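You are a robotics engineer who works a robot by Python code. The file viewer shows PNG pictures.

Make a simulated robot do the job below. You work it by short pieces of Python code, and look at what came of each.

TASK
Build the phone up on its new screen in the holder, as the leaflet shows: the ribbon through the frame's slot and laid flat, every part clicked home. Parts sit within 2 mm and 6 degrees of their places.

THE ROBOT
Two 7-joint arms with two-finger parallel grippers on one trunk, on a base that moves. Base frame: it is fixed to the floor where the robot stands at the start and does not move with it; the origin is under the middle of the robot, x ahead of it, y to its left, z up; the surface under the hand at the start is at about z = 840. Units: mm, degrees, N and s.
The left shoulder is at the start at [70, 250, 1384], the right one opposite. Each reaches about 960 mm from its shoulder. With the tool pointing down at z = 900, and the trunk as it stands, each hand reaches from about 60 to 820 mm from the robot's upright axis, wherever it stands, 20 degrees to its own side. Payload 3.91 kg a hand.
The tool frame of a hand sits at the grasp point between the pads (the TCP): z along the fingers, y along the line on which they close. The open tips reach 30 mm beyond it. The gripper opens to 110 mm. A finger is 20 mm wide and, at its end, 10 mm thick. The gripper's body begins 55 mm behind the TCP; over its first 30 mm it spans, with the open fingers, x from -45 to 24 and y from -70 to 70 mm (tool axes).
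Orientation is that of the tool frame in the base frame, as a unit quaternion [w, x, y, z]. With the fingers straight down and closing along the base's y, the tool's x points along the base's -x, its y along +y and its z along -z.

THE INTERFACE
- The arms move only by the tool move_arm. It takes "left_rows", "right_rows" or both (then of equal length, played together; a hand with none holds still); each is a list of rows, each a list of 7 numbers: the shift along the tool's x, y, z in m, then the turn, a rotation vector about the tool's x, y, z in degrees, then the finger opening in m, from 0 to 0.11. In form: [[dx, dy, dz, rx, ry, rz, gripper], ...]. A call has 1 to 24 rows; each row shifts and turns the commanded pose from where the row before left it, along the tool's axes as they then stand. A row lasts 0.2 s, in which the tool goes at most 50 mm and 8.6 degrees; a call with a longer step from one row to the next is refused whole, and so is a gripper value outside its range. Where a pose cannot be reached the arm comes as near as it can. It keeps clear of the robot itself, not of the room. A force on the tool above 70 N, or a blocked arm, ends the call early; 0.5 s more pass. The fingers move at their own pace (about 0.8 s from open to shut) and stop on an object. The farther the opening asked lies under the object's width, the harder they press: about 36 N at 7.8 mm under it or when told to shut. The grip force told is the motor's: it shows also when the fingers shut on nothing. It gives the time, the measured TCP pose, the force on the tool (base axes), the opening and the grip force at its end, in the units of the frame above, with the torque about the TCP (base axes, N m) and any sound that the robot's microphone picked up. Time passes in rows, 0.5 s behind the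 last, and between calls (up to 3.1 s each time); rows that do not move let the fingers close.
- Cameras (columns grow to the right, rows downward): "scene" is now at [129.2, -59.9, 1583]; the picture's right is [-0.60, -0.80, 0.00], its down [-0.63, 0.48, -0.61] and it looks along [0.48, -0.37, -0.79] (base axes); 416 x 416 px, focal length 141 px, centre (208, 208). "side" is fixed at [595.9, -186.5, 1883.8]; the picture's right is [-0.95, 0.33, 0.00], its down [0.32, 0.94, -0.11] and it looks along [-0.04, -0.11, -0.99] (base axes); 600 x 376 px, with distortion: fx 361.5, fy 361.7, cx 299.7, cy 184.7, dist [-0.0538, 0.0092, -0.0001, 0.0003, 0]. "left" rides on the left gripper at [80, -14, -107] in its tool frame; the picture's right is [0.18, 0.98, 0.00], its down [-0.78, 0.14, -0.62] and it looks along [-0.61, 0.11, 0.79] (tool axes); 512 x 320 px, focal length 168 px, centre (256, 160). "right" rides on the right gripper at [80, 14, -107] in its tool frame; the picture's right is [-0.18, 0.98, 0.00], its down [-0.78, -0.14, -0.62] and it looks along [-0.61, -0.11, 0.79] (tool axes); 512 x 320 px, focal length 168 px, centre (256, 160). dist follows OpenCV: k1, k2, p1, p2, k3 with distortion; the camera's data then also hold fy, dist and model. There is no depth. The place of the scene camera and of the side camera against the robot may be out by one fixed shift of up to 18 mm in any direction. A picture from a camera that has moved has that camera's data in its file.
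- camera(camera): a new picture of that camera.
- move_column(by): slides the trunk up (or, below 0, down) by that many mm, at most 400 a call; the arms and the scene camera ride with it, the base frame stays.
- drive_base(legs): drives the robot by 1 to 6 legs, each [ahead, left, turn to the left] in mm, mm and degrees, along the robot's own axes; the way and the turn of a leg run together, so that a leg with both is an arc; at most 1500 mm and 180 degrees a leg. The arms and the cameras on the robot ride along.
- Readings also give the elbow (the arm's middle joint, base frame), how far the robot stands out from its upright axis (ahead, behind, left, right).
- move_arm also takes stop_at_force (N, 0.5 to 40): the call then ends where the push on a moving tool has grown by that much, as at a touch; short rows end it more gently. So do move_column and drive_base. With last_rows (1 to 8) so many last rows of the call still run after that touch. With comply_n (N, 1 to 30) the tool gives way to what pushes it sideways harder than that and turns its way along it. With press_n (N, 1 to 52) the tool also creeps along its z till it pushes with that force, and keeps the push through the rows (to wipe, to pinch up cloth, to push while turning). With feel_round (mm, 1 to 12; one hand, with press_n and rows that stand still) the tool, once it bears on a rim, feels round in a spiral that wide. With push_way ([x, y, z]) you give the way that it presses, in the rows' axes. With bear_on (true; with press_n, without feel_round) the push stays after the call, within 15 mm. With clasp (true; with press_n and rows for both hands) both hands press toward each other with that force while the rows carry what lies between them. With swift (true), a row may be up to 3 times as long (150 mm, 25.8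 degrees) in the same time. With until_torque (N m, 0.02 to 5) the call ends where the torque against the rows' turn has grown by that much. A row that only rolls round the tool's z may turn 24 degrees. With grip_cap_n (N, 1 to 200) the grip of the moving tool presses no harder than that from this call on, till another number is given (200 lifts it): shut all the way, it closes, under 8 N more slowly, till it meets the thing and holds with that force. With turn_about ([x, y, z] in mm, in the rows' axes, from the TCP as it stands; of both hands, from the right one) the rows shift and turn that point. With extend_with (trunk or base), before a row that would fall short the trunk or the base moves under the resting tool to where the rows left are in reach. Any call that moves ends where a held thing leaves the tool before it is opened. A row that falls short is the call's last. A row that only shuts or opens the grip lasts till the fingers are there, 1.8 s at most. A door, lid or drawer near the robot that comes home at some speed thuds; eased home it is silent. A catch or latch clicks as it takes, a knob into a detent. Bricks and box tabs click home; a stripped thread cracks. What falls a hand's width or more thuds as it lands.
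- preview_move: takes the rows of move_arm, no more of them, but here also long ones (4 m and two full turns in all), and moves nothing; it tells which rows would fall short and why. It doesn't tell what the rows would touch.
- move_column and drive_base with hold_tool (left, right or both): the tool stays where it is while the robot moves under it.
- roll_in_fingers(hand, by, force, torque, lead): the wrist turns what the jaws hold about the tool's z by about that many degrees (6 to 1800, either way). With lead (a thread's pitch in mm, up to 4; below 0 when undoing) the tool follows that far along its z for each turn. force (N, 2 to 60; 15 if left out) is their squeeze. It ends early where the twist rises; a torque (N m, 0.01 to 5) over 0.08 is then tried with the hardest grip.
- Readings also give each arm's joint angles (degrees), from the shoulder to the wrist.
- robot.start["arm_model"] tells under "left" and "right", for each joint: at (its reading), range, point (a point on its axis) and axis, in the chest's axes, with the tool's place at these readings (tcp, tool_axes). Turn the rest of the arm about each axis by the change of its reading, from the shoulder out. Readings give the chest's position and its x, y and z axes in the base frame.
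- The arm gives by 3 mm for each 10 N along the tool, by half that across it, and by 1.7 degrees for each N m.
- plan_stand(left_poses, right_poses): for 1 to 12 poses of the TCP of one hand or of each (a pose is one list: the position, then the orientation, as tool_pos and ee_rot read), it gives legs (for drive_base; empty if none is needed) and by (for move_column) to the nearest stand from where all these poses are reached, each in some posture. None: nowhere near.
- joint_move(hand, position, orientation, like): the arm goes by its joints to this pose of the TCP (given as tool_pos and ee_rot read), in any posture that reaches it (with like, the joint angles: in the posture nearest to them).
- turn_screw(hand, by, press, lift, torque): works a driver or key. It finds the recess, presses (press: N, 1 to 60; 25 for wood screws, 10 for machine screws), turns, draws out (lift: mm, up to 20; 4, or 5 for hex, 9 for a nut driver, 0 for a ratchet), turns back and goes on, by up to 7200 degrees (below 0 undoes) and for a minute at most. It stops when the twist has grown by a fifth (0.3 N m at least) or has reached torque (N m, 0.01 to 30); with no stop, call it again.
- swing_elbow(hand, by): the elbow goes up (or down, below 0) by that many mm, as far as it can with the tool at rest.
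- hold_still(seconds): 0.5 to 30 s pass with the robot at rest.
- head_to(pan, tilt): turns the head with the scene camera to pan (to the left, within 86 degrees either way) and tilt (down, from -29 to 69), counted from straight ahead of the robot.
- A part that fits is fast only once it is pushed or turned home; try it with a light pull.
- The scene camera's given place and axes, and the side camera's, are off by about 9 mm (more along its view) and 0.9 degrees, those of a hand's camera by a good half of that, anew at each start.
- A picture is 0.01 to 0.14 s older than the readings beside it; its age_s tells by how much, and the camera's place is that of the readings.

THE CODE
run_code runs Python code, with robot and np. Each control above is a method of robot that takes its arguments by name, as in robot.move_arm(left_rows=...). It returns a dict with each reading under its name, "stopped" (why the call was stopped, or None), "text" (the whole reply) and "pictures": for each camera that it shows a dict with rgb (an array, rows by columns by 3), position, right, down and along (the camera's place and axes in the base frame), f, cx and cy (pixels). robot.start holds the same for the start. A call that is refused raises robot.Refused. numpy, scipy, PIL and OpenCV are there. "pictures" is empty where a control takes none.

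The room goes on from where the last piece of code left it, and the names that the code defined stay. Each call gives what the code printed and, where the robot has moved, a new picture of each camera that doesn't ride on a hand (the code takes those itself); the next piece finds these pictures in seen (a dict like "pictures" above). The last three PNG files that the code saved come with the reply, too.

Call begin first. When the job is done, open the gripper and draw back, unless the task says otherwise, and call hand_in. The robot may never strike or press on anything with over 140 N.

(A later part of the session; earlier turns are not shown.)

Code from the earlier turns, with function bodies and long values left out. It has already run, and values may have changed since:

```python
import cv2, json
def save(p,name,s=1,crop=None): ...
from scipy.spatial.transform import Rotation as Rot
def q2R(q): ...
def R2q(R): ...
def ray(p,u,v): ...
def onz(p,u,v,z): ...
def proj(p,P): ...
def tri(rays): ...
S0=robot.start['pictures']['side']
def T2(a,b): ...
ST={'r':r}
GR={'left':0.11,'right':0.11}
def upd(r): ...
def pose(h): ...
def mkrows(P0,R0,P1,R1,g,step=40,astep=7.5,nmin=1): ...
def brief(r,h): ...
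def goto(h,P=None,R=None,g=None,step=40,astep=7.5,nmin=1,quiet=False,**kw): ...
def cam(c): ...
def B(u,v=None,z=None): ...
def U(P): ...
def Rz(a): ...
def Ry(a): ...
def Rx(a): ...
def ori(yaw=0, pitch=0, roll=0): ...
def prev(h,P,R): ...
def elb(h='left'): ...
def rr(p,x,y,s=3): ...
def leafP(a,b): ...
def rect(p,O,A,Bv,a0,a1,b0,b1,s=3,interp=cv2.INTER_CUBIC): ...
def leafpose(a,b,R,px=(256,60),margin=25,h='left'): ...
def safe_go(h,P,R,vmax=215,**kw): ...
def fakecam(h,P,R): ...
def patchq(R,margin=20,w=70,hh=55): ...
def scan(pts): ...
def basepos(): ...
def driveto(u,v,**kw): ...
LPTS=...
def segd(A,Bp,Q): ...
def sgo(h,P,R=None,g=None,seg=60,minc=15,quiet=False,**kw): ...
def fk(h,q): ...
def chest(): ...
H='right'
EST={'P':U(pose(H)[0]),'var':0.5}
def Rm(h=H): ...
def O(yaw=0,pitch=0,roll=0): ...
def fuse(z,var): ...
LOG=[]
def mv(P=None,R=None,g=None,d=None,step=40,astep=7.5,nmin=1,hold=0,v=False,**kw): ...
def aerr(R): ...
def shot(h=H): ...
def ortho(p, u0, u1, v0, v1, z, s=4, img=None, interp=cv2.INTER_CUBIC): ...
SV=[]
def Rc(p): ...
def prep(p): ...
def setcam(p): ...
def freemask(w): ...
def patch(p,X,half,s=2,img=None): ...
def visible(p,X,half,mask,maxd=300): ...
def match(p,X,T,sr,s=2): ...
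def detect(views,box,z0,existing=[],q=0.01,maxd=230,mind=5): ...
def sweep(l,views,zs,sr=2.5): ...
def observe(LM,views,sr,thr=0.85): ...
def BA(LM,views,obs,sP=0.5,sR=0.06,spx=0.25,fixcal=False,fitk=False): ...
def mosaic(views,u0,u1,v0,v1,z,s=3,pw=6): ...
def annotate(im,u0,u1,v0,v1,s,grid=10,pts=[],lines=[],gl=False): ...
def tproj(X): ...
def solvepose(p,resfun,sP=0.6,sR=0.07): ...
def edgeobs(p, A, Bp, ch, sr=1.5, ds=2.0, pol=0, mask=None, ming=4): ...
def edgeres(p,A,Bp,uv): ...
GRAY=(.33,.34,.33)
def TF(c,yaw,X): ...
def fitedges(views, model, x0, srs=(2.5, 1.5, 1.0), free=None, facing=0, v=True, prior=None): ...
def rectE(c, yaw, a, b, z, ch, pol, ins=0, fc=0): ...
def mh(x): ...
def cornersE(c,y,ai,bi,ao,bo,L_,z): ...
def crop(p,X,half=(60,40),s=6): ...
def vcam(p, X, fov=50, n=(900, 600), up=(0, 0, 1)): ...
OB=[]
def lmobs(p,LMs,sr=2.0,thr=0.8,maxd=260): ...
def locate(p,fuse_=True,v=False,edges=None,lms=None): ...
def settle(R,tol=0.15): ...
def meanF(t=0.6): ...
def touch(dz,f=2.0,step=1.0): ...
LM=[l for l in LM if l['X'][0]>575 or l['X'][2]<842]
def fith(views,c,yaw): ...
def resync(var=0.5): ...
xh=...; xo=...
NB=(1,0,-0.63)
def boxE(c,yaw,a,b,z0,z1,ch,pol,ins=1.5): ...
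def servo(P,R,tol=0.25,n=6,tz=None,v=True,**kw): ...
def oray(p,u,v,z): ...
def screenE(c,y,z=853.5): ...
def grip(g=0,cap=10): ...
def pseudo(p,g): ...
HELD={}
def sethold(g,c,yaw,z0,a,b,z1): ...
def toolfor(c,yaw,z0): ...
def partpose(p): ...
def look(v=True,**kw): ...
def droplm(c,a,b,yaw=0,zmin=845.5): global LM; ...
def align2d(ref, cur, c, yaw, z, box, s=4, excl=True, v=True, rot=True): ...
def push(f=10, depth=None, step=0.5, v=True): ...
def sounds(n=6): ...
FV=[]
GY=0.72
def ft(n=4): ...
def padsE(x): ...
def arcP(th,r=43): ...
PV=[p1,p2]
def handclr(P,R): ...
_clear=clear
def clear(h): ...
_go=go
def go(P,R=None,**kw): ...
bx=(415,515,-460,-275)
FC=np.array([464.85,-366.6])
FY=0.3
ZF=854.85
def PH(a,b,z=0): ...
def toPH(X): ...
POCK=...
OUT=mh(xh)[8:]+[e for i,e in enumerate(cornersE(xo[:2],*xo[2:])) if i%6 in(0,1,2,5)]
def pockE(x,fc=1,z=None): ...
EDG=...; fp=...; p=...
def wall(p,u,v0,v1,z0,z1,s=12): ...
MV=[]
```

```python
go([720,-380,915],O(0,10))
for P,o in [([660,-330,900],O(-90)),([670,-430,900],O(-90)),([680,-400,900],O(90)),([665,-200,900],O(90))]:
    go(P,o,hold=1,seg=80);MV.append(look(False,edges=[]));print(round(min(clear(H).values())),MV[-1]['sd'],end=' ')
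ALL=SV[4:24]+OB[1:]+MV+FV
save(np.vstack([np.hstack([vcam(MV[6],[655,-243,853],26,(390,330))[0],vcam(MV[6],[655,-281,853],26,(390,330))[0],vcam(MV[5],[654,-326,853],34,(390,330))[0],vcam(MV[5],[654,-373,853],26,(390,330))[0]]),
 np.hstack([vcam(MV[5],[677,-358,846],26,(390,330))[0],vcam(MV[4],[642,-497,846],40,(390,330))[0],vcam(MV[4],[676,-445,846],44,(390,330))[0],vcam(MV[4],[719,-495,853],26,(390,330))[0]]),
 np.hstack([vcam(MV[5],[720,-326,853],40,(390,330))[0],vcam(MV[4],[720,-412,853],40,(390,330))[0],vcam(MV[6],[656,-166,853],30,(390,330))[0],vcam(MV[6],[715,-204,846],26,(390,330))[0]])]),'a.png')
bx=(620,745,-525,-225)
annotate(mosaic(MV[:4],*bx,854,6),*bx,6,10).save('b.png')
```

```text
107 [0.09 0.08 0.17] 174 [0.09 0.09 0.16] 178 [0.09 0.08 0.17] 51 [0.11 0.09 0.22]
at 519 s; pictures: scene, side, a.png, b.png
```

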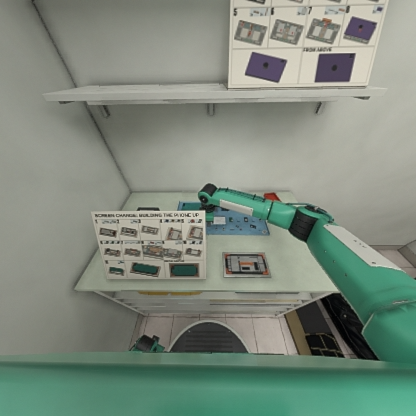

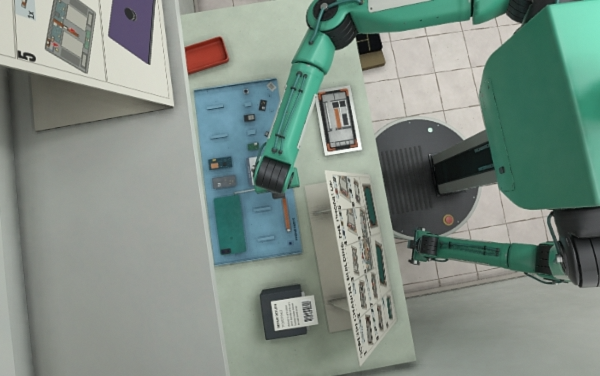

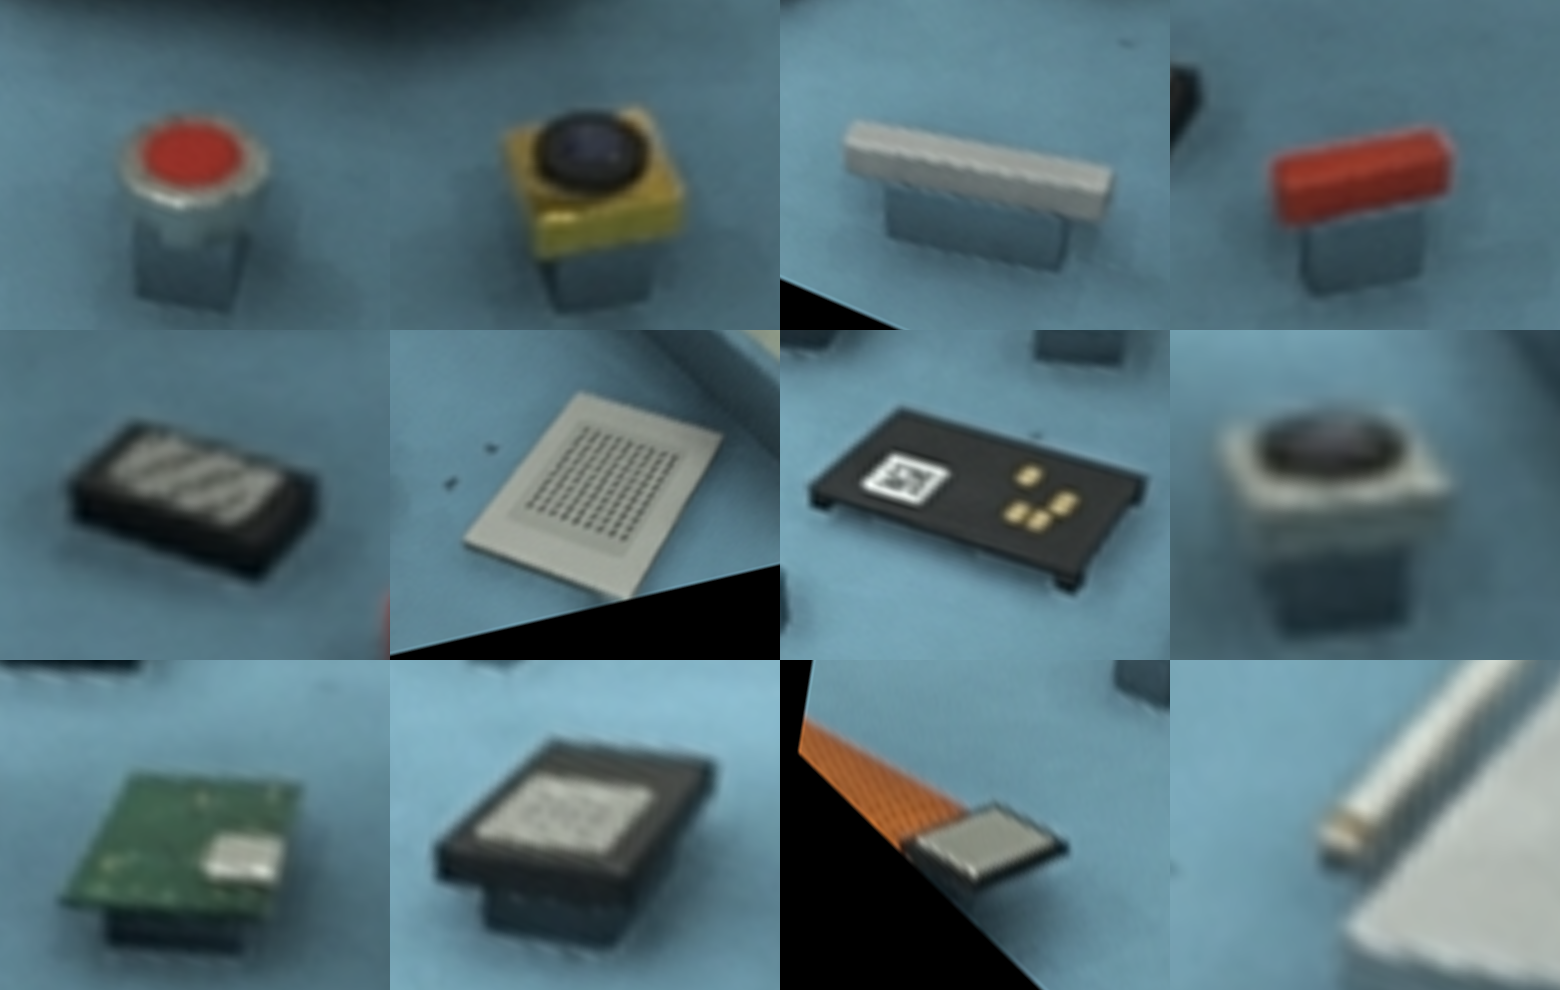

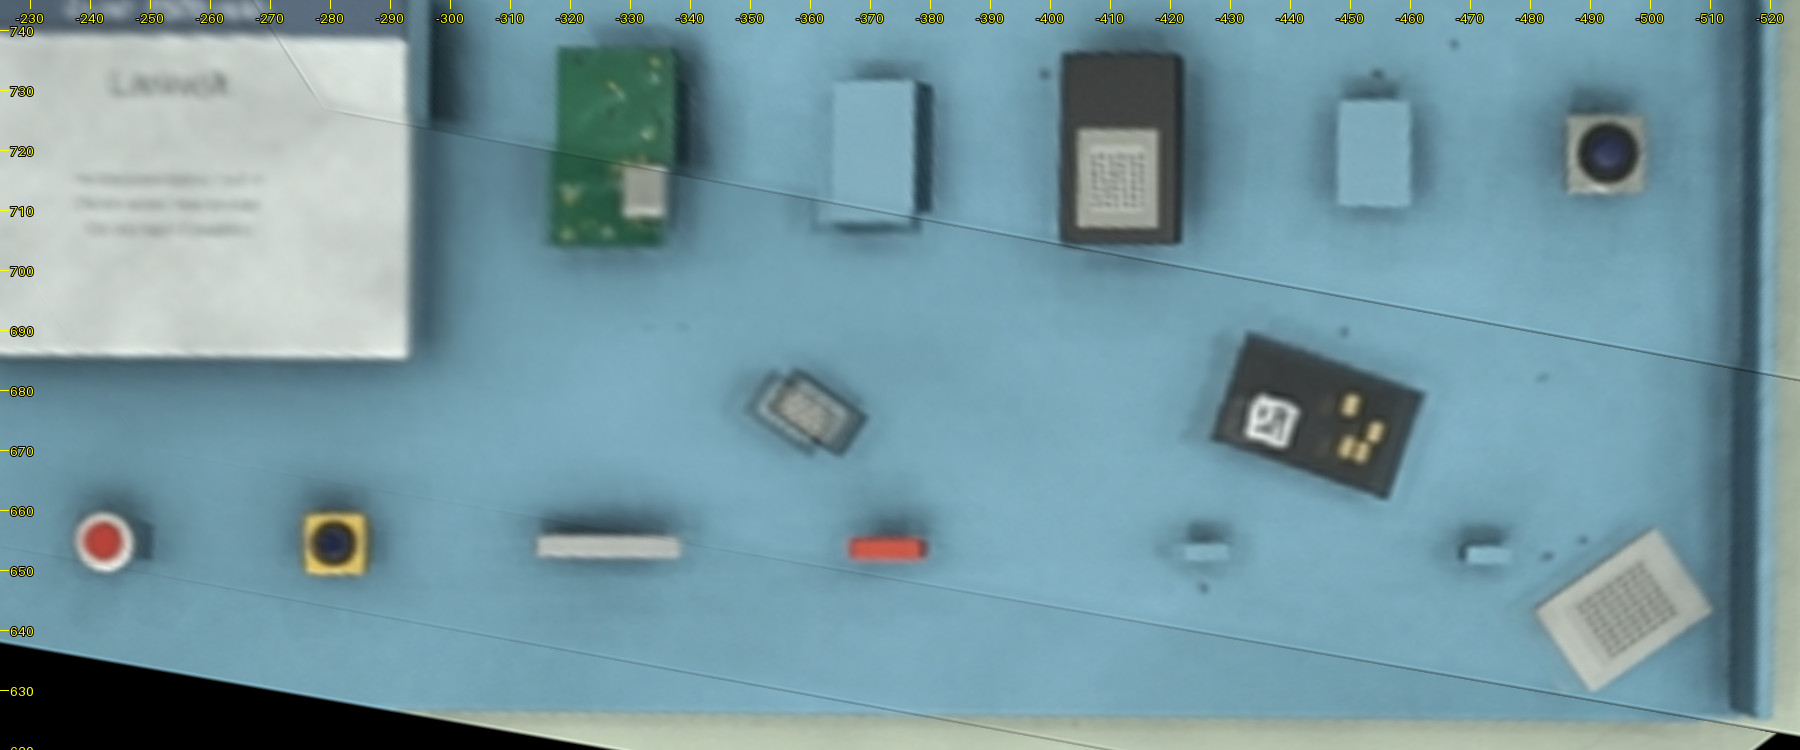

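```python
GOOD=[p for p in ALL if p['sd'].max()<0.45] if all('sd' in p for p in ALL) else [p for p in ALL if 'sd' not in p or p['sd'].max()<0.45]
RB=(1,0,-1);GRN=(0,1,-0.88)
PT={}
def fitpart(n,x0,ch,pol,views=None,free=[0,1,2,3,4,6],ins=1.2,maxd=200):
    c=np.array([x0[0],x0[1],x0[5]])
    vs=[p for p in (GOOD if views is None else views) if np.linalg.norm(p['position']-c)<maxd]
    print(n,len(vs),end=' ')
    x=fitedges(vs,lambda x:boxE(x[:2],x[2],x[3],x[4],x[5],x[6],ch,pol,ins),x0,srs=(1.5,1.2,1.0),free=free,prior=[.02,.02,.02,.05,.05,.1,.1])
    PT[n]=dict(x=x,ch=ch,pol=pol);return x
fitpart('gold',[654.5,-280.7,-.55,10,10,851.4,854.9],RB,1)
fitpart('silver',[719.4,-492.7,-.55,13,13,851.4,854.9],NB,1)
fitpart('vol',[654,-326.4,-.55,3,24,851.4,855],NB,1,ins=.6)
fitpart('pow',[653.6,-372.7,-.55,3,12,851.4,855],RB,1,ins=.6)
fitpart('ear',[676.5,-358.5,56,15,9,844.4,847.4],GRAY,-1)
fitpart('spk',[720.4,-412,-.55,32,20,851.4,855.5],GRAY,-1)
fitpart('sub',[720.8,-326.7,-.55,33,20,851.4,852.4],GRN,1)
fitpart('can',[642.5,-496.5,-55,24,17,844.4,846.4],NB,1)
fitpart('subc',[675.5,-444.5,70,32,19,846.6,847.6],GRAY,-1)
fitpart('bat',[716.8,-253,-.55,62,80,851.4,855.7],NB,1,maxd=230)
fitpart('main',[822,-291,-.55,68,32,851.4,852.4],GRAY,-1,maxd=240)
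fitpart('mainc',[820,-235,-.55,67,31,852,853],NB,1,maxd=240)
fitpart('flex',[656.3,-118.5,-.55,10.5,104,852.5,853],NB,1,maxd=230)
fitpart('coax',[754,-202,2,86,3,845.5,847],NB,1,ins=.6,maxd=230)
fitpart('back',[820,-109,-.55,74.8,163,851.4,852.4],GRN,1,ins=8,maxd=260)
def tile(n,views=None,half=None,s=None,N=300):
    x=PT[n]['x'];half=half or max(x[3],x[4])*.62+3;s=N/(2*half);bx=(x[0]-half,x[0]+half,x[1]-half,x[1]+half)
    im=mosaic(GOOD if views is None else views,*bx,x[6],s,pw=10)
    return np.array(annotate(im,*bx,s,0,lines=[(e[:2],(255,0,0)) for e in rectE(x[:2],x[2],x[3],x[4],0,0,0)]).resize((N,N)))
T_=[tile(n) for n in PT]
save(np.vstack([np.hstack(T_[i:i+5]) for i in(0,5,10)]),'a.png')
```

```text
gold 16 fit [ 654.38 -280.91    0.48   10.29   10.    851.4   855.12] med px 0.182 n [22, 17, 12, 17, 9, 14, 18, 14]
silver 4 fit [ 719.24 -492.62   -0.38   12.7    12.78  851.4   856.43] med px 0.253 n [16, 5, 5, 20, 0, 18, 15, 0]
vol 15 fit [ 653.87 -326.29   -0.64    3.38   23.44  851.4   855.34] med px 0.15 n [77, 12, 54, 16, 44, 4, 65, 6]
pow 13 fit [ 653.48 -372.72   -0.44    3.48   11.11  851.4   855.14] med px 0.126 n [24, 8, 23, 12, 24, 12, 20, 8]
ear 8 fit [ 677.4  -358.11   55.57   14.63    8.94  844.4   847.83] med px 0.228 n [13, 12, 6, 29, 6, 18, 9, 11]
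spk 8 fit [ 720.19 -411.96   -0.49   31.43   19.54  851.4   855.49] med px 0.108 n [64, 69, 2, 56, 0, 42, 51, 70]
sub 10 fit [ 721.05 -325.72   -0.47   32.12   19.27  851.4   851.11] med px 0.195 n [55, 32, 16, 77, 0, 67, 50, 42]
can 5 fit [ 642.3  -498.43  -55.08   23.88   17.52  844.4   846.02] med px 0.165 n [0, 17, 7, 12, 0, 26, 12, 9]
subc 7 fit [ 676.58 -445.26   70.71   32.89   19.96  846.6   847.31] med px 0.104 n [24, 20, 16, 63, 16, 44, 16, 0]
bat 17 fit [ 716.4  -253.68   -0.38   60.93   79.53  851.4   855.52] med px 0.1 n [94, 267, 22, 206, 0, 57, 337, 135]
main 10 fit [ 822.43 -291.85   -0.65   67.59   31.78  851.4   852.23] med px 0.074 n [43, 113, 0, 112, 0, 39, 51, 47]
mainc 8 fit [ 818.32 -235.32   -0.6    67.19   30.03  852.    854.47] med px 0.1 n [16, 132, 0, 28, 0, 57, 68, 19]
flex 9 fit [ 656.18 -119.04   -0.47   10.2   103.34  852.5   851.95] med px 0.062 n [179, 12, 164, 6, 137, 0, 98, 15]
coax 10 fit [ 754.74 -201.45    1.73   85.05    2.86  845.5   847.83] med px 0.057 n [14, 266, 6, 41, 0, 41, 16, 266]
back 4 fit [ 819.35 -108.99   -0.44   74.63  163.    851.4   852.3 ] med px 0.057 n [22, 0, 0, 0, 0, 0, 135, 0]
at 519 s; pictures: a.png
```

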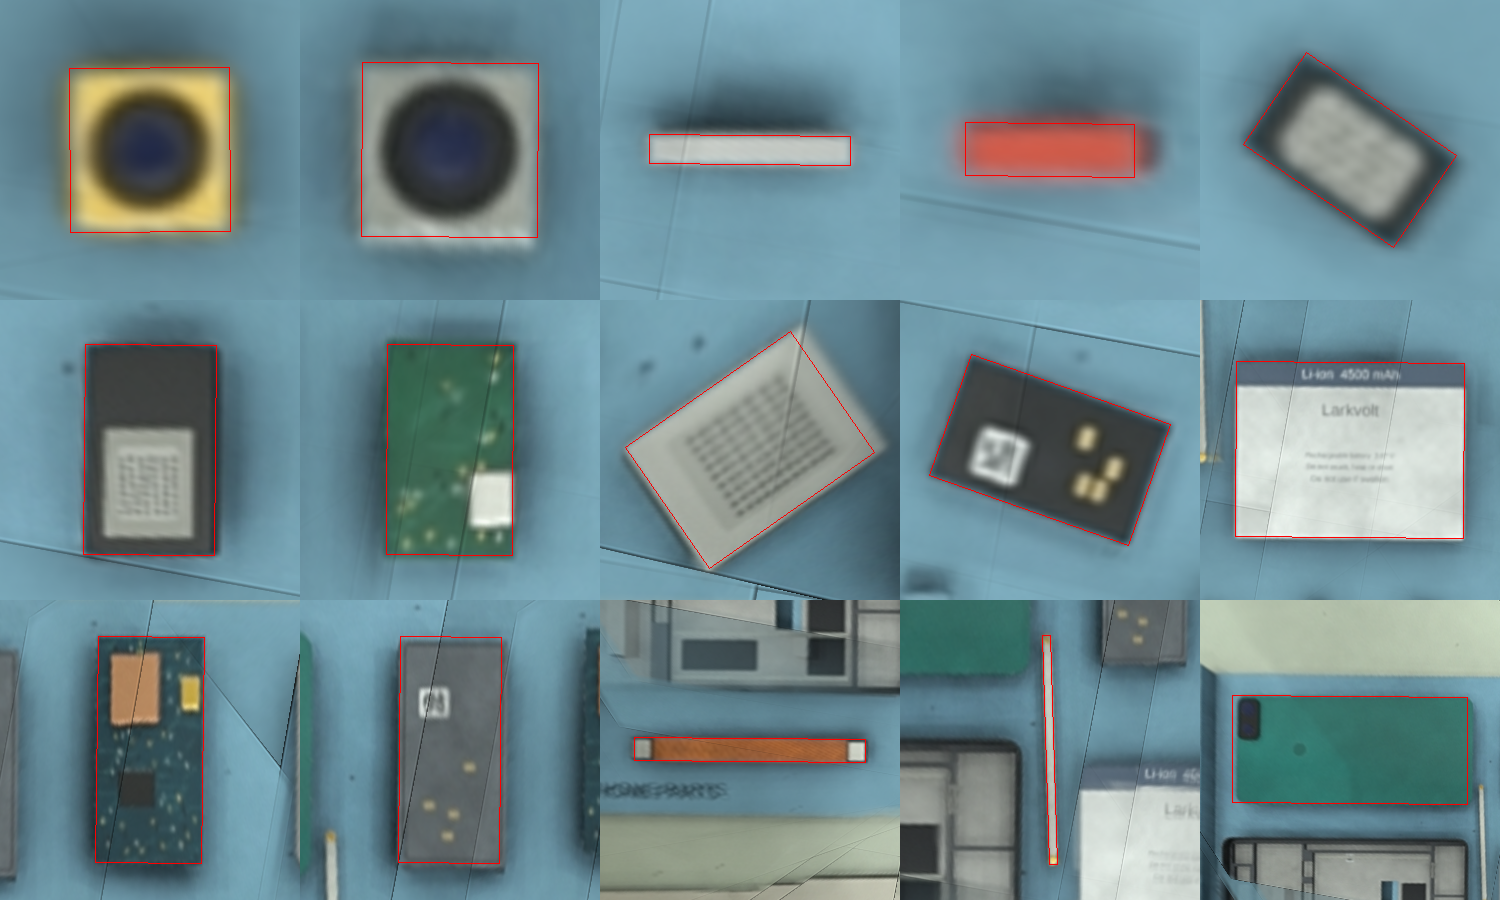

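```python
def freemask(w,tight=True):
    m=np.ones((320,512),np.uint8)
    cv2.fillPoly(m,[np.array([[0,320],[60,320],[112,250],[130,205],[352,178],[380,185],[420,320]],np.int32)],0)
    for s in(-1,1):
        for c in([[x,GY+s*(w/2+y),z] for x in(-10,10) for y,z in((0,30),(10,30),(0,0),(11,0))],[[x,GY+s*(w/2+y),z] for x in(-11,11) for y,z in((0,3),(14,3),(0,-55),(16,-55))]):
            cv2.fillConvexPoly(m,cv2.convexHull(np.round((tproj(np.array(c,float))-.5)*16).astype(np.int32)),0,shift=4)
    return cv2.erode(m,np.ones((3,3)))
def heard(n0): return [l for t in LOG[n0:] for l in t.split('\n') if 'heard' in l]
def pview(p,X,fov=40,n=(500,400)): return vcam(p,X,fov,n,up=tuple(-p['Rt'][:,0]))[0]
def approach(n,trel,offx,tipz,wopen,pre=7,edges=[],offy=0,tol=.35):
    x=PT[n]['x'];Rg=O(x[2]+trel)
    Pg=np.array([x[0],x[1],tipz+30])-Rg@[offx,GY+offy,0]
    go([Pg[0],Pg[1],max(x[6]+30+pre+8,EST['P'][2]-15)],Rg,g=wopen,seg=70)
    P1=np.array([Pg[0],Pg[1],x[6]+30+pre]);mv(P1,Rg,step=8,hold=1);p=servo(P1,Rg,.5,3,edges=edges,v=False)
    r=mv(Pg+[0,0,.8],step=2,stop_at_force=4,hold=1)
    if r['stopped']: raise Exception('touched')
    return servo(Pg,Rg,tol,8,tz=.25,edges=edges)
def grasp(n,g0,cap=6,lift=12,edges=[],box=None):
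    x=PT[n]['x'];r=grip(0,cap);droplm(x[:2],x[3]-3,x[4]-3,x[2])
    g1=look(False,edges=edges)
    mv(d=[0,0,lift],step=2,hold=1,v=True);p=look(False,edges=edges)
    print('drift at grip',g1['Pt']-g0['Pt'])
    q=pseudo(p,g0)
    c,y=align2d(g0,q,x[:2],x[2],x[6],box or(-x[3]/2,x[3]/2,-x[4]/2,x[4]/2),rot=max(x[3:5])>25)
    loc=(np.r_[c,x[5]]-g0['Pt'])@g0['Rt'];loc0=(np.r_[x[:2],x[5]]-g1['Pt'])@g1['Rt'];print('in hand by picture',loc,'by grip pose',loc0,'yaw',y)
    X=np.r_[x[:2],x[6]];fv=max(x[3:5])*1.2+22
    save(np.hstack([pview(g0,X,fv),pview(pseudo(g1,g0),X,fv),pview(q,X,fv)]),'a.png')
    return g1,p,loc,loc0
def hold(n,g0,loc,yaw=None,trel=None):
    x=PT[n]['x'];c=g0['Pt']+g0['Rt']@loc
    if yaw is None:
        ty=np.degrees(np.arctan2(-g0['Rt'][1,0],-g0['Rt'][0,0]));yaw=ty-trel
    sethold(g0,c[:2],yaw,c[2],x[3],x[4],c[2]+x[6]-x[5]+1.5);HELD['n']=n
PT['gold']['x'][2]=-.5;PT['gold']['x'][3:5]=10
mv(d=[0,0,10])
G0=approach('gold',90,-4.5,853.0,20)
G1,p,loc,loc0=grasp('gold',G0,6)
```

```text
servo n 8 err [0.47 0.03 0.02] ang [-0.01  0.16 -0.12] sd [0.1  0.08 0.17]
P [ 655.5  -285.36  883.05] F [-0.6  -0.62 -0.3 ] w 9.4 gf 12.5
P [ 655.3  -284.86  895.03] F [-0.14 -0.33 -0.3 ] w 9.4 gf 12.1
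drift at grip [-0.18  0.58  0.18]
align shift [0.83 0.03 0.01] rms 19.4 n 118
in hand by picture [-4.52  0.3  31.62] by grip pose [-3.89  1.06 31.8 ] yaw -0.49
at 532 s; pictures: scene, side, a.png
```

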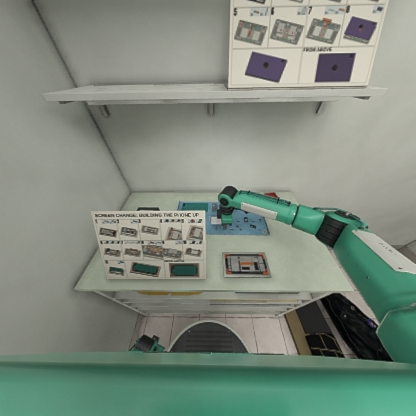

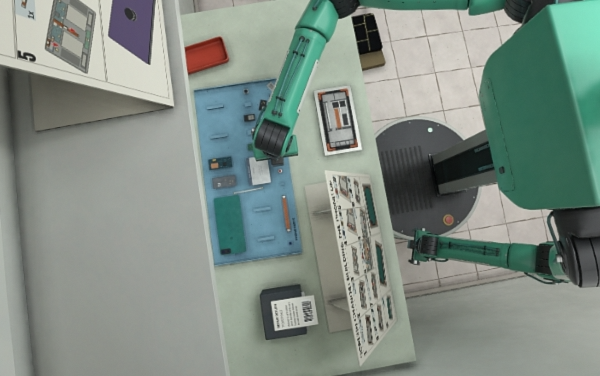

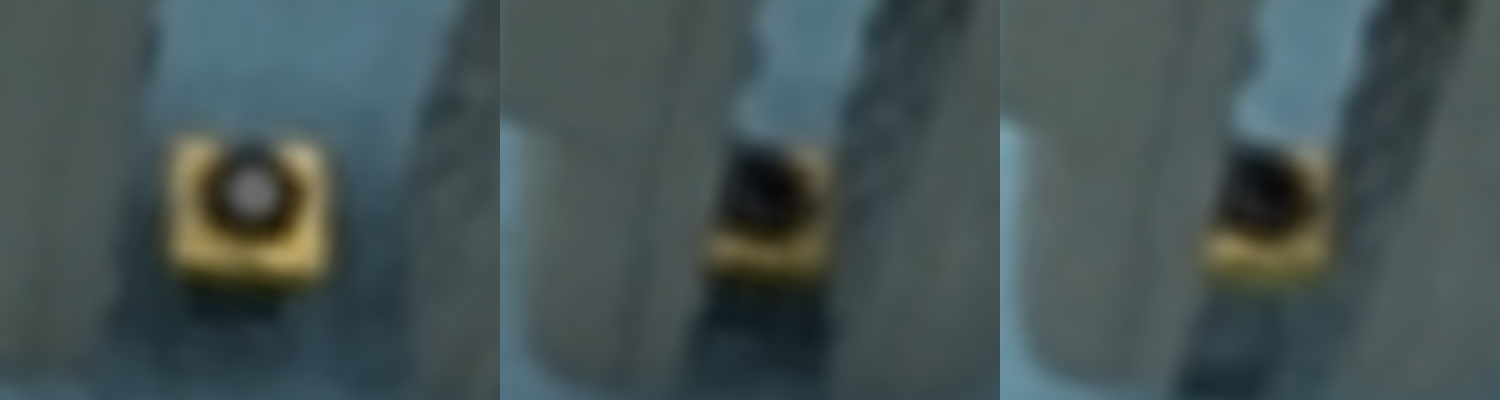

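```python
def carry(c,yaw,zh=863,zt=895):
    if EST['P'][2]<zt+25: mv([*EST['P'][:2],zt+30],step=12)
    P,R=toolfor(c,yaw,zt)
    if EST['P'][1]>-300: go([EST['P'][0],-310,P[2]],seg=50,step=25)
    go([P[0],min(P[1],-310),P[2]],R,step=25)
    P,R=toolfor(c,yaw,zh+4);go(P,R,step=12)
    P,R=toolfor(c,yaw,zh);mv(P,R,step=4,hold=1);p=servo(P,R,.4,4,tz=.8);return p
def hover(c,yaw,z,tol=.2,n=10,tz=.45):
    P,R=toolfor(c,yaw,z);r=mv(P,step=1,stop_at_force=4)
    p=servo(P,R,tol,n,tz=tz);print('part',*partpose(p));return p
def lower(c,yaw,zmin,fmax=3,dz=.6,n=14):
    n0=len(LOG)
    for i in range(n):
        P,R=toolfor(c,yaw,zmin);e=P-EST['P']
        mv(d=[np.clip(e[0]*.6,-.25,.25),np.clip(e[1]*.6,-.25,.25),-dz]);F,T=ft(3);p=look(False);c_,rv=partpose(p)
        print(' ',c_-[c[0],c[1],0],'F',F)
        if heard(n0) or F[2]>fmax or c_[2]<zmin+.15: break
    return p
def release(dw=4,up=12):
    w=ST['r']['right_gripper_width'];n0=len(LOG)
    r=mv(g=w+dw,hold=2);HELD.clear();p=look(False)
    mv(d=[0,0,up],step=2);return p
def dropE(k):
    global EDG
    E=pockE(POCK[k]);EDG=[e for e in EDG if not any(np.allclose(e[0],f[0]) and np.allclose(e[1],f[1]) for f in E)]
hold('gold',G0,np.array([-4.25,0.65,31.7]),trel=90)
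c=np.array(POCK['gold'][:2]);p=carry(c,FY);p=hover(c,FY,857.9)
save(pview(p,[*c,857],45,(900,700)),'a.png')
```

```text
servo n 4 err [ 0.18 -0.09 -0.09] ang [-0.12 -0.14  0.06] sd [0.06 0.1  0.12]
servo n 10 err [-0.02 -0.38 -0.29] ang [-0.12 -0.14  0.06] sd [0.06 0.1  0.12]
part [ 477.58 -294.5   857.6 ] [-0.1  -0.11  0.33]
at 548 s; pictures: scene, side, a.png
```

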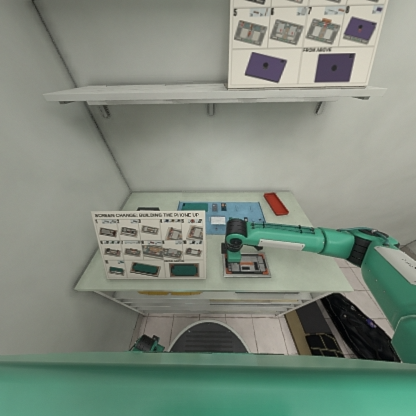

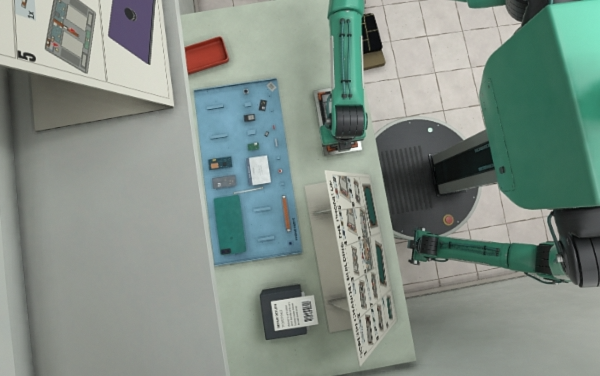

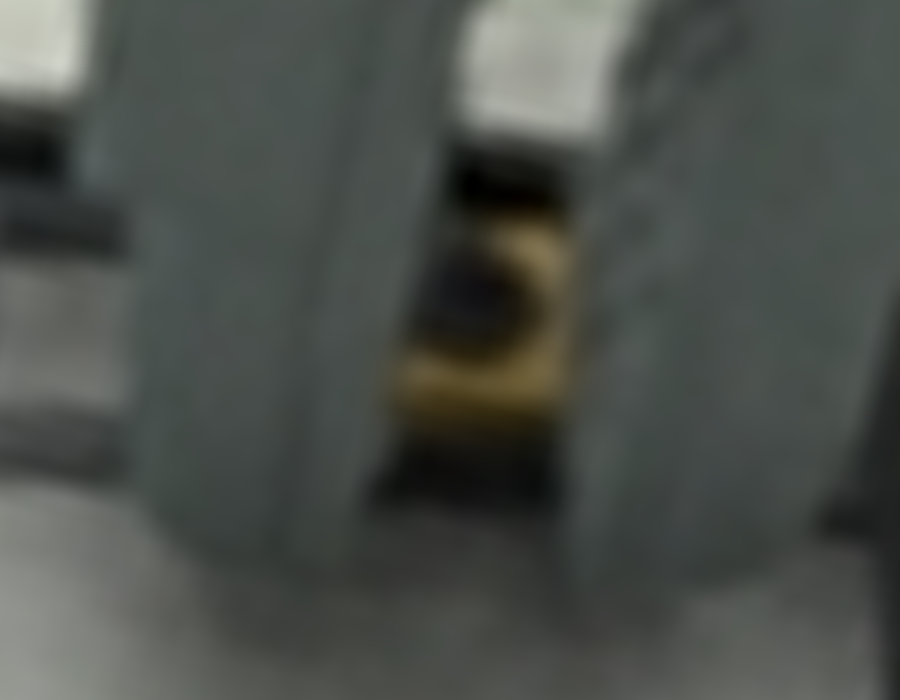

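```python
p=lower(c,FY,854.9)
```

```text
[  0.02   0.4  857.17] F [-0.13 -0.14 -0.07]
  [ -0.12   0.25 856.5 ] F [ 0.3  -0.11  0.04]
  [ -0.1    0.31 856.44] F [ 0.07 -0.13  0.29]
  [  0.58  -0.71 855.78] F [-0.3   0.17 -0.09]
  [ -0.05  -0.63 855.69] F [ 0.34 -0.16  2.17]
  [ -0.04  -0.6  855.64] F [ 0.69 -0.12  2.19]
  [ -0.08  -0.5  855.63] F [ 0.35 -1.53  5.08]
at 556 s; pictures: scene, side
```

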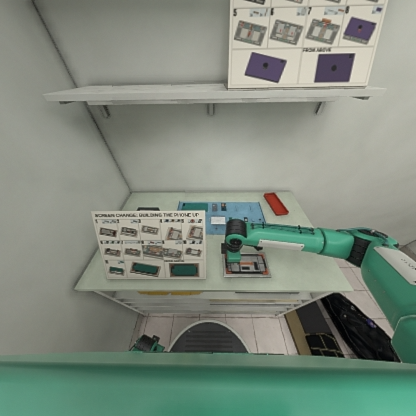

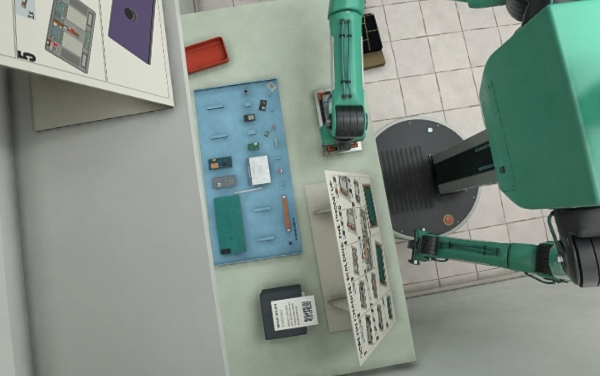

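```python
def unload(mm):
    r=upd(robot.move_arm(right_rows=[[0,0,-mm/1000,0,0,0,GR[H]]]*1+[[0,0,0,0,0,0,GR[H]]]));LOG.append(r['text']);return look(False)
n0=len(LOG)
p=unload(1.6);print(partpose(p),ft())
p0=release();mv(g=40,hold=1);p=look();print(heard(n0))
def opatch(p,c,half,z,s=14,lines=[]):
    bx=(c[0]-half,c[0]+half,c[1]-half,c[1]+half);return np.array(annotate(ortho(p,*bx,z,s),*bx,s,5,lines=lines))
def outl(c,yaw,a,b): return [(e[:2],(255,0,0)) for e in rectE(c,yaw,a,b,0,0,0)]
save(np.hstack([opatch(a,c,20,858.5,15,outl(c,FY,10,10)) for a in(p0,p)]),'a.png')
```

```text
(array([ 477.47, -294.59,  855.66]), array([-0.06, -0.05,  0.37])) (array([ 0.58, -0.09,  2.52]), array([ 0.  , -0.01,  0.02]))
loc [ 478.96 -298.76  899.15] d [-0.26 -0.29  0.19  0.01 -0.03  0.11] sd [0.07 0.1  0.12] lm 1 edges 20 med 0.3
[]
at 560 s; pictures: scene, side, a.png
```

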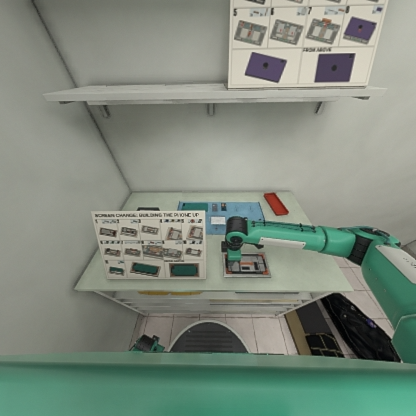

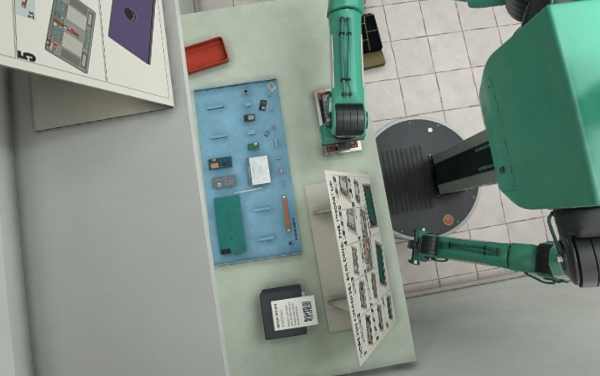

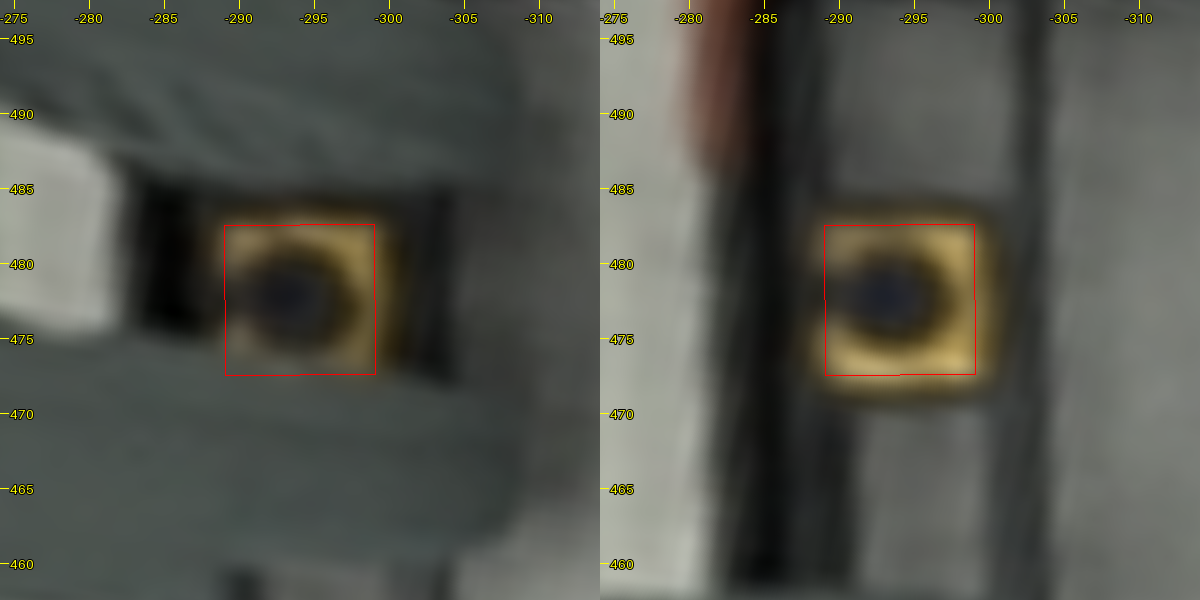

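```python
def press(c,ztop,yaw=90,fmax=12,dz=.7,n=16,extra=0,back=10):
    R=O(FY+yaw);P=np.array([c[0],c[1],max(ztop,860.3)+30+3])-R@[0,GY,0]
    if abs(aerr(R)).max()>5 or np.linalg.norm((P-EST['P'])[:2])>8: go([P[0],P[1],max(EST['P'][2],900)],R,g=0)
    mv(P,R,g=0,step=5,hold=2);p=servo(P,R,.45,4,tz=1,v=False)
    n0=len(LOG)
    mv([P[0],P[1],ztop+30+1.2],step=1,stop_at_force=4);z0=None;tot=0;k=0
    for i in range(n):
        r=upd(robot.move_arm(right_rows=[[0,0,dz/1000,0,0,0,0]]+[[0]*7]*3));LOG.append(r['text']);F=U(r['right_mean force']);p=look(False);tot+=dz
        print('  tip z %.2f'%(p['Pt'][2]-30),'dxy',(p['Pt']-P)[:2],'F',F,heard(len(LOG)-1))
        if heard(n0): k+=1
        if k>extra or F[2]>fmax: break
    r=upd(robot.move_arm(right_rows=[[0,0,-(F[2]*.35+1)/1000,0,0,0,0],[0,0,-back/1000,0,0,0,0],[0]*7]));LOG.append(r['text']);resync();p=look(False)
    print('heard',heard(n0));return p
dropE('gold')
p=press(c+[0,-4.5],859.8)
```

```text
tip z 860.63 dxy [0.06 0.41] F [0.01 0.2  0.04] []
  tip z 860.17 dxy [-0.1   0.47] F [ 0.07 -0.19  1.04] []
  tip z 860.25 dxy [0.09 0.74] F [-0.25 -0.34  4.62] ['heard: snap']
heard ['heard: snap']
at 570 s; pictures: scene, side
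```

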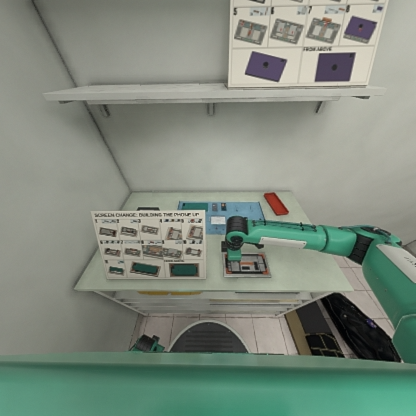

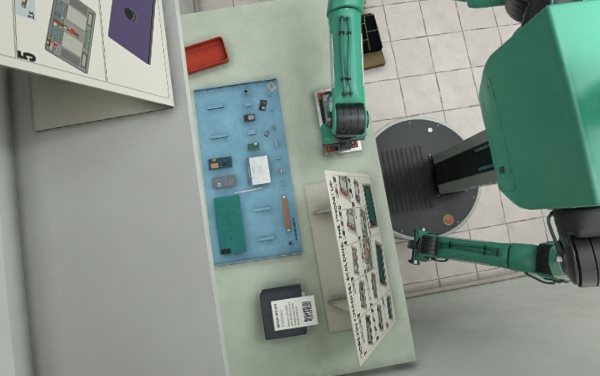

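```python
go([480,-340,940],O(90))
r=driveto(36,-385,hold_tool='right');print(r['right_joint angles'])
r=upd(robot.drive_base(legs=[[0,0,45]],hold_tool='right'));print(r['text'])
resync();print(basepos(),EST['P'],clear(H),U(r['right_elbow']),U(r['left_tool_pos']))
```

```text
base (array([  31.99, -385.53]), -10.2) None
[63.7, 13.6, -84.6, 105.3, 65.0, -95.6, -0.7]
time_s: 582.3
left_tool_pos: [-76.5, -77.9, 456.8]
left_ee_rot: [-0.021, -0.138, 0.99, 0.024]
left_ft_force: [-0.3, 1.3, 1.0]
left_wrist_torque: [0.01, -0.03, 0.02]
left_gripper_width: 110.1
left_grasp_force: 0.0
left_joint angles: [-27.6, 12.4, -15.4, 75.2, 0.4, -47.3, 0.4]
left_elbow: [-304.8, -167.6, 920.0]
right_tool_pos: [408.8, -423.8, 940.6]
right_ee_rot: [-0.002, -0.641, 0.768, -0.002]
right_ft_force: [-0.1, 0.0, 0.0]
right_wrist_torque: [-0.01, 0.03, 0.01]
right_gripper_width: 0.0
right_grasp_force: 18.7
right_joint angles: [49.8, 69.5, -76.1, 138.0, 63.1, -84.5, 23.0]
right_elbow: [470.7, -783.8, 1176.4]
trunk travel left (down, up): [-711.0, 229.0]
robot x, y, heading: [-36.2, -387.7, 34.3]
stands out: [405.0, 290.0, 400.0, 690.0]
chest position: [-37.2, -385.8, 1275.4]
chest axes: [[0.8232, 0.5678, -0.0013], [-0.5678, 0.8232, 0.0008], [0.0015, 0.0001, 1.0]]
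head pan, tilt: [-0.1, 45.0]
stops so far: 1
(array([  35.06, -387.8 ]), 34.3) [ 479.3  -342.29  940.6 ] {'fore': np.float64(119.83806885237246), 'upper': np.float64(383.7842529500777), 'hand': np.float64(103.29327091719325), 'wall': np.float64(976.8235977780215), 'table': np.float64(273.0999999999999)} [ 605.65 -684.9  1176.4 ] [-61.02 -90.54 456.8 ]
at 583 s; pictures: scene, side
```

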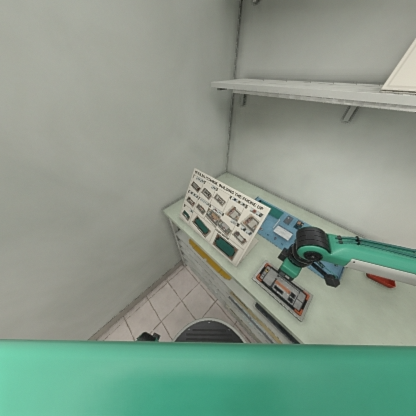

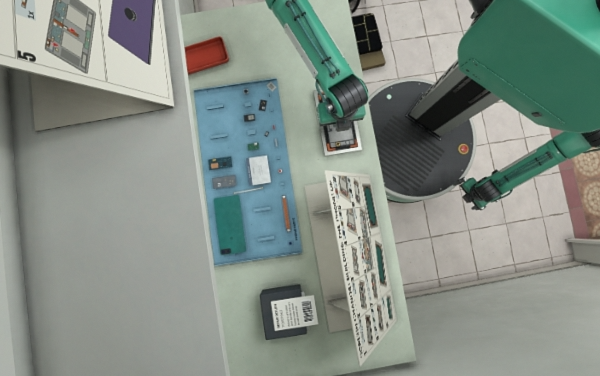

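```python
for uv in[(300,285),(263,289),(313,295)]: print([U(onz(S0,*uv,z)) for z in(840,930)])
print(U(onz(SV[14],0,0,840)) if 0 else '',onz(SV[14],512-468/3,320-487/3,840))
PT['blue']=dict(x=np.array([657,-33.5,-.55,8,8,851.4,854.9]),ch=(0,-1,.88),pol=1)
go([700,-330,930],O(90));go([700,-200,915],O(90),seg=50,minc=25);print(clear(H))
BV=[]
for P,o in[([700,-110,905],O(90)),([690,-40,900],O(90)),([700,-10,900],O(70))]:
    go(P,o,seg=35,minc=25,hold=1);BV.append(look(edges=[]));print({k:round(x) for k,x in clear(H).items()},ST['r']['right_joint angles'])
fitpart('blue',PT['blue']['x'],(0,-1,.88),1,views=BV+SV[13:16],maxd=260,free=[0,1,3,4,6])
save(np.hstack([tile('blue',BV+SV[13:16],N=400),pview(BV[1],[657,-33.5,853],40)]),'a.png');save(np.rot90(BV[1]['rgb'],2).copy(),'b.png',2)
```

```text
[array([644.04,  91.79, 840.  ]), array([641.96,  77.42, 930.  ])]
[array([749.21,  87.46, 840.  ]), array([738.07,  73.47, 930.  ])]
[array([611.87, 124.7 , 840.  ]), array([612.56, 107.5 , 930.  ])]
 [650.49  88.26 840.  ]
{'fore': np.float64(99.34430564005396), 'upper': np.float64(311.6188482874502), 'hand': np.float64(64.66415076247009), 'wall': np.float64(852.3209417234679), 'table': np.float64(244.9000000000001)}
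loc [ 700.72 -109.63  905.6 ] d [ 0.59 -0.32  0.14 -0.06 -0.05 -0.06] sd [0.1  0.09 0.15] lm 24 edges 0 med 0.45
{'fore': 84, 'upper': 239, 'hand': 43, 'wall': 763, 'table': 233} [63.6, 38.8, -73.9, 78.3, 70.2, -85.0, -7.2]
loc [689.68 -39.65 900.32] d [-0.1   0.01 -0.13  0.    0.   -0.01] sd [0.14 0.16 0.48] lm 11 edges 0 med 0.12
{'fore': 57, 'upper': 170, 'hand': 40, 'wall': 693, 'table': 226} [65.4, 28.6, -74.1, 67.5, 68.5, -84.8, -7.9]
loc [700.02 -10.76 900.25] d [-0.03 -0.2  -0.1  -0.   -0.    0.  ] sd [0.13 0.12 0.56] lm 8 edges 0 med 0.21
{'fore': 49, 'upper': 133, 'hand': 43, 'wall': 659, 'table': 227} [66.0, 23.2, -71.7, 58.5, 67.0, -85.4, 7.6]
blue 5 fit [657.05 -34.74  -0.55   8.47   8.61 851.4  853.01] med px 0.103 n [9, 4, 8, 0, 3, 0, 9, 13]
at 596 s; pictures: scene, side, a.png, b.png
```

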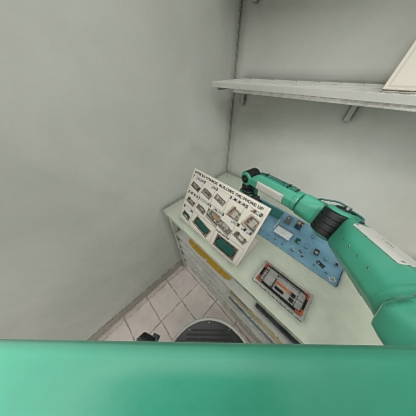

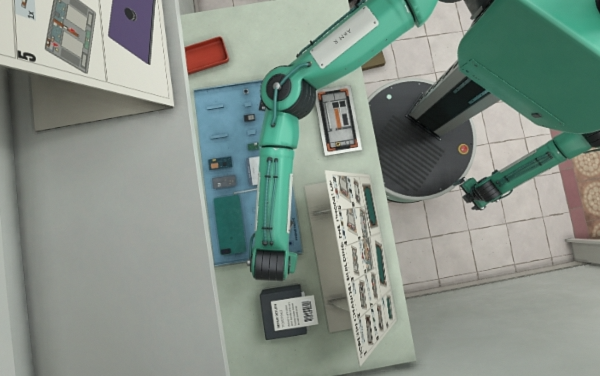

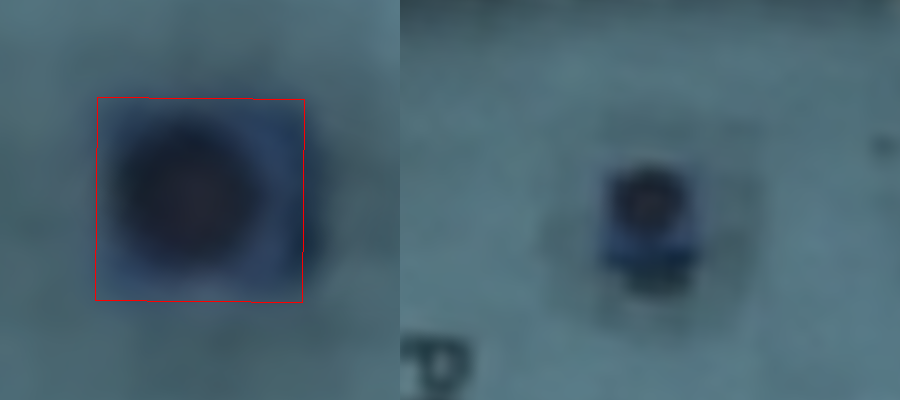

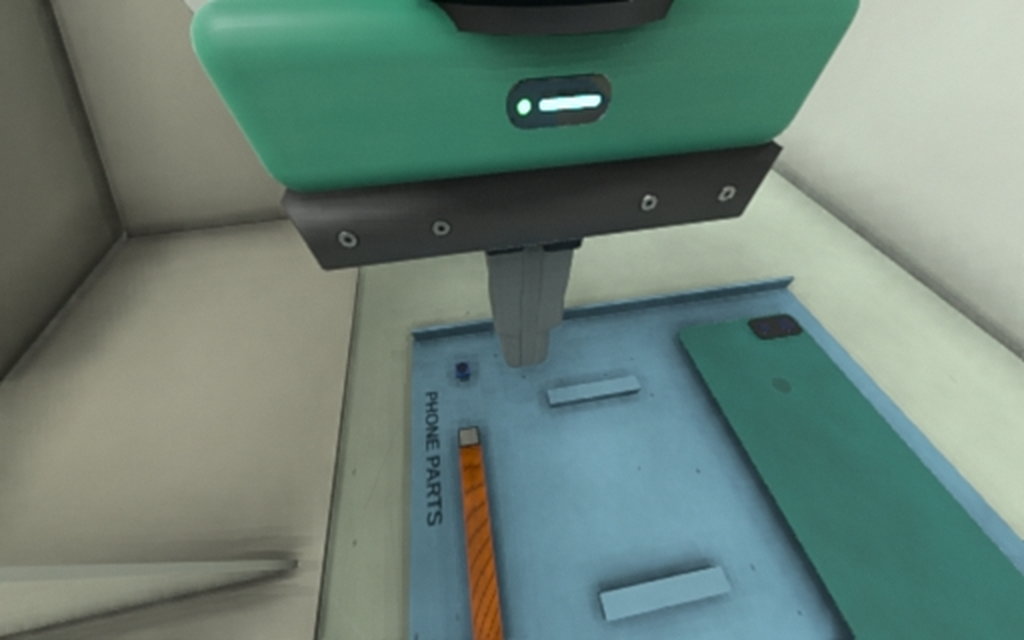

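```python
for P,o in[([730,-30,900],O(20)),([705,-45,900],O(0)),([790,-60,900],O(0)),([830,-110,900],O(20)),([820,-90,900],O(90)),([720,-130,900],O(20))]:
    go(P,o,seg=45,minc=25,hold=1);BV.append(look(edges=[]));print({k:round(x) for k,x in clear(H).items()},ST['r']['right_joint angles'])
new=detect(BV,(600,890,-215,10),846,existing=LM);print(len(new))
VW=BV+SV[11:16]+[MV[0],MV[-1]]
for l in new: sweep(l,BV,np.arange(838,858,1.5),2)
new=[l for l in new if l['q']>.12];print(len(new))
```

```text
loc [730.13 -29.94 899.52] d [-0.14 -0.39 -0.26  0.01  0.01  0.05] sd [0.11 0.12 0.26] lm 16 edges 0 med 0.53
{'fore': 66, 'upper': 141, 'hand': 53, 'wall': 668, 'table': 216} [64.4, 24.1, -66.6, 56.0, 64.0, -86.9, 52.7]
loc [704.22 -45.39 900.2 ] d [-0.88 -0.72  0.4  -0.03  0.01  0.02] sd [0.1  0.13 0.28] lm 21 edges 0 med 0.23
{'fore': 63, 'upper': 169, 'hand': 38, 'wall': 696, 'table': 203} [61.3, 27.7, -65.2, 65.7, 62.6, -88.2, 78.3]
loc [789.69 -59.9  900.07] d [-0.42 -0.16  0.17 -0.    0.02  0.  ] sd [0.2  0.39 0.35] lm 11 edges 0 med 0.55
{'fore': 96, 'upper': 147, 'hand': 100, 'wall': 674, 'table': 225} [65.0, 25.3, -63.4, 48.0, 63.3, -85.4, 63.8]
loc [ 830.76 -110.67  900.4 ] d [ 0.01 -0.54  0.5  -0.02  0.   -0.  ] sd [0.23 0.31 0.46] lm 4 edges 0 med 0.23
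{'fore': 140, 'upper': 185, 'hand': 128, 'wall': 707, 'table': 232} [65.5, 30.4, -65.2, 47.3, 66.4, -84.2, 38.5]
loc [820.59 -89.83 899.62] d [ 0.36  0.26 -0.45  0.   -0.02 -0.02] sd [0.39 0.29 0.41] lm 11 edges 0 med 0.19
{'fore': 128, 'upper': 171, 'hand': 160, 'wall': 692, 'table': 238} [67.5, 28.7, -69.8, 46.0, 69.8, -82.4, -29.9]
loc [ 719.43 -131.24  900.18] d [-0.03 -1.04  0.31  0.03 -0.01 -0.01] sd [0.07 0.08 0.11] lm 45 edges 0 med 0.29
{'fore': 99, 'upper': 251, 'hand': 31, 'wall': 781, 'table': 208} [57.5, 39.8, -64.5, 78.1, 65.2, -87.7, 58.4]
137
59
at 613 s; pictures: scene, side
```

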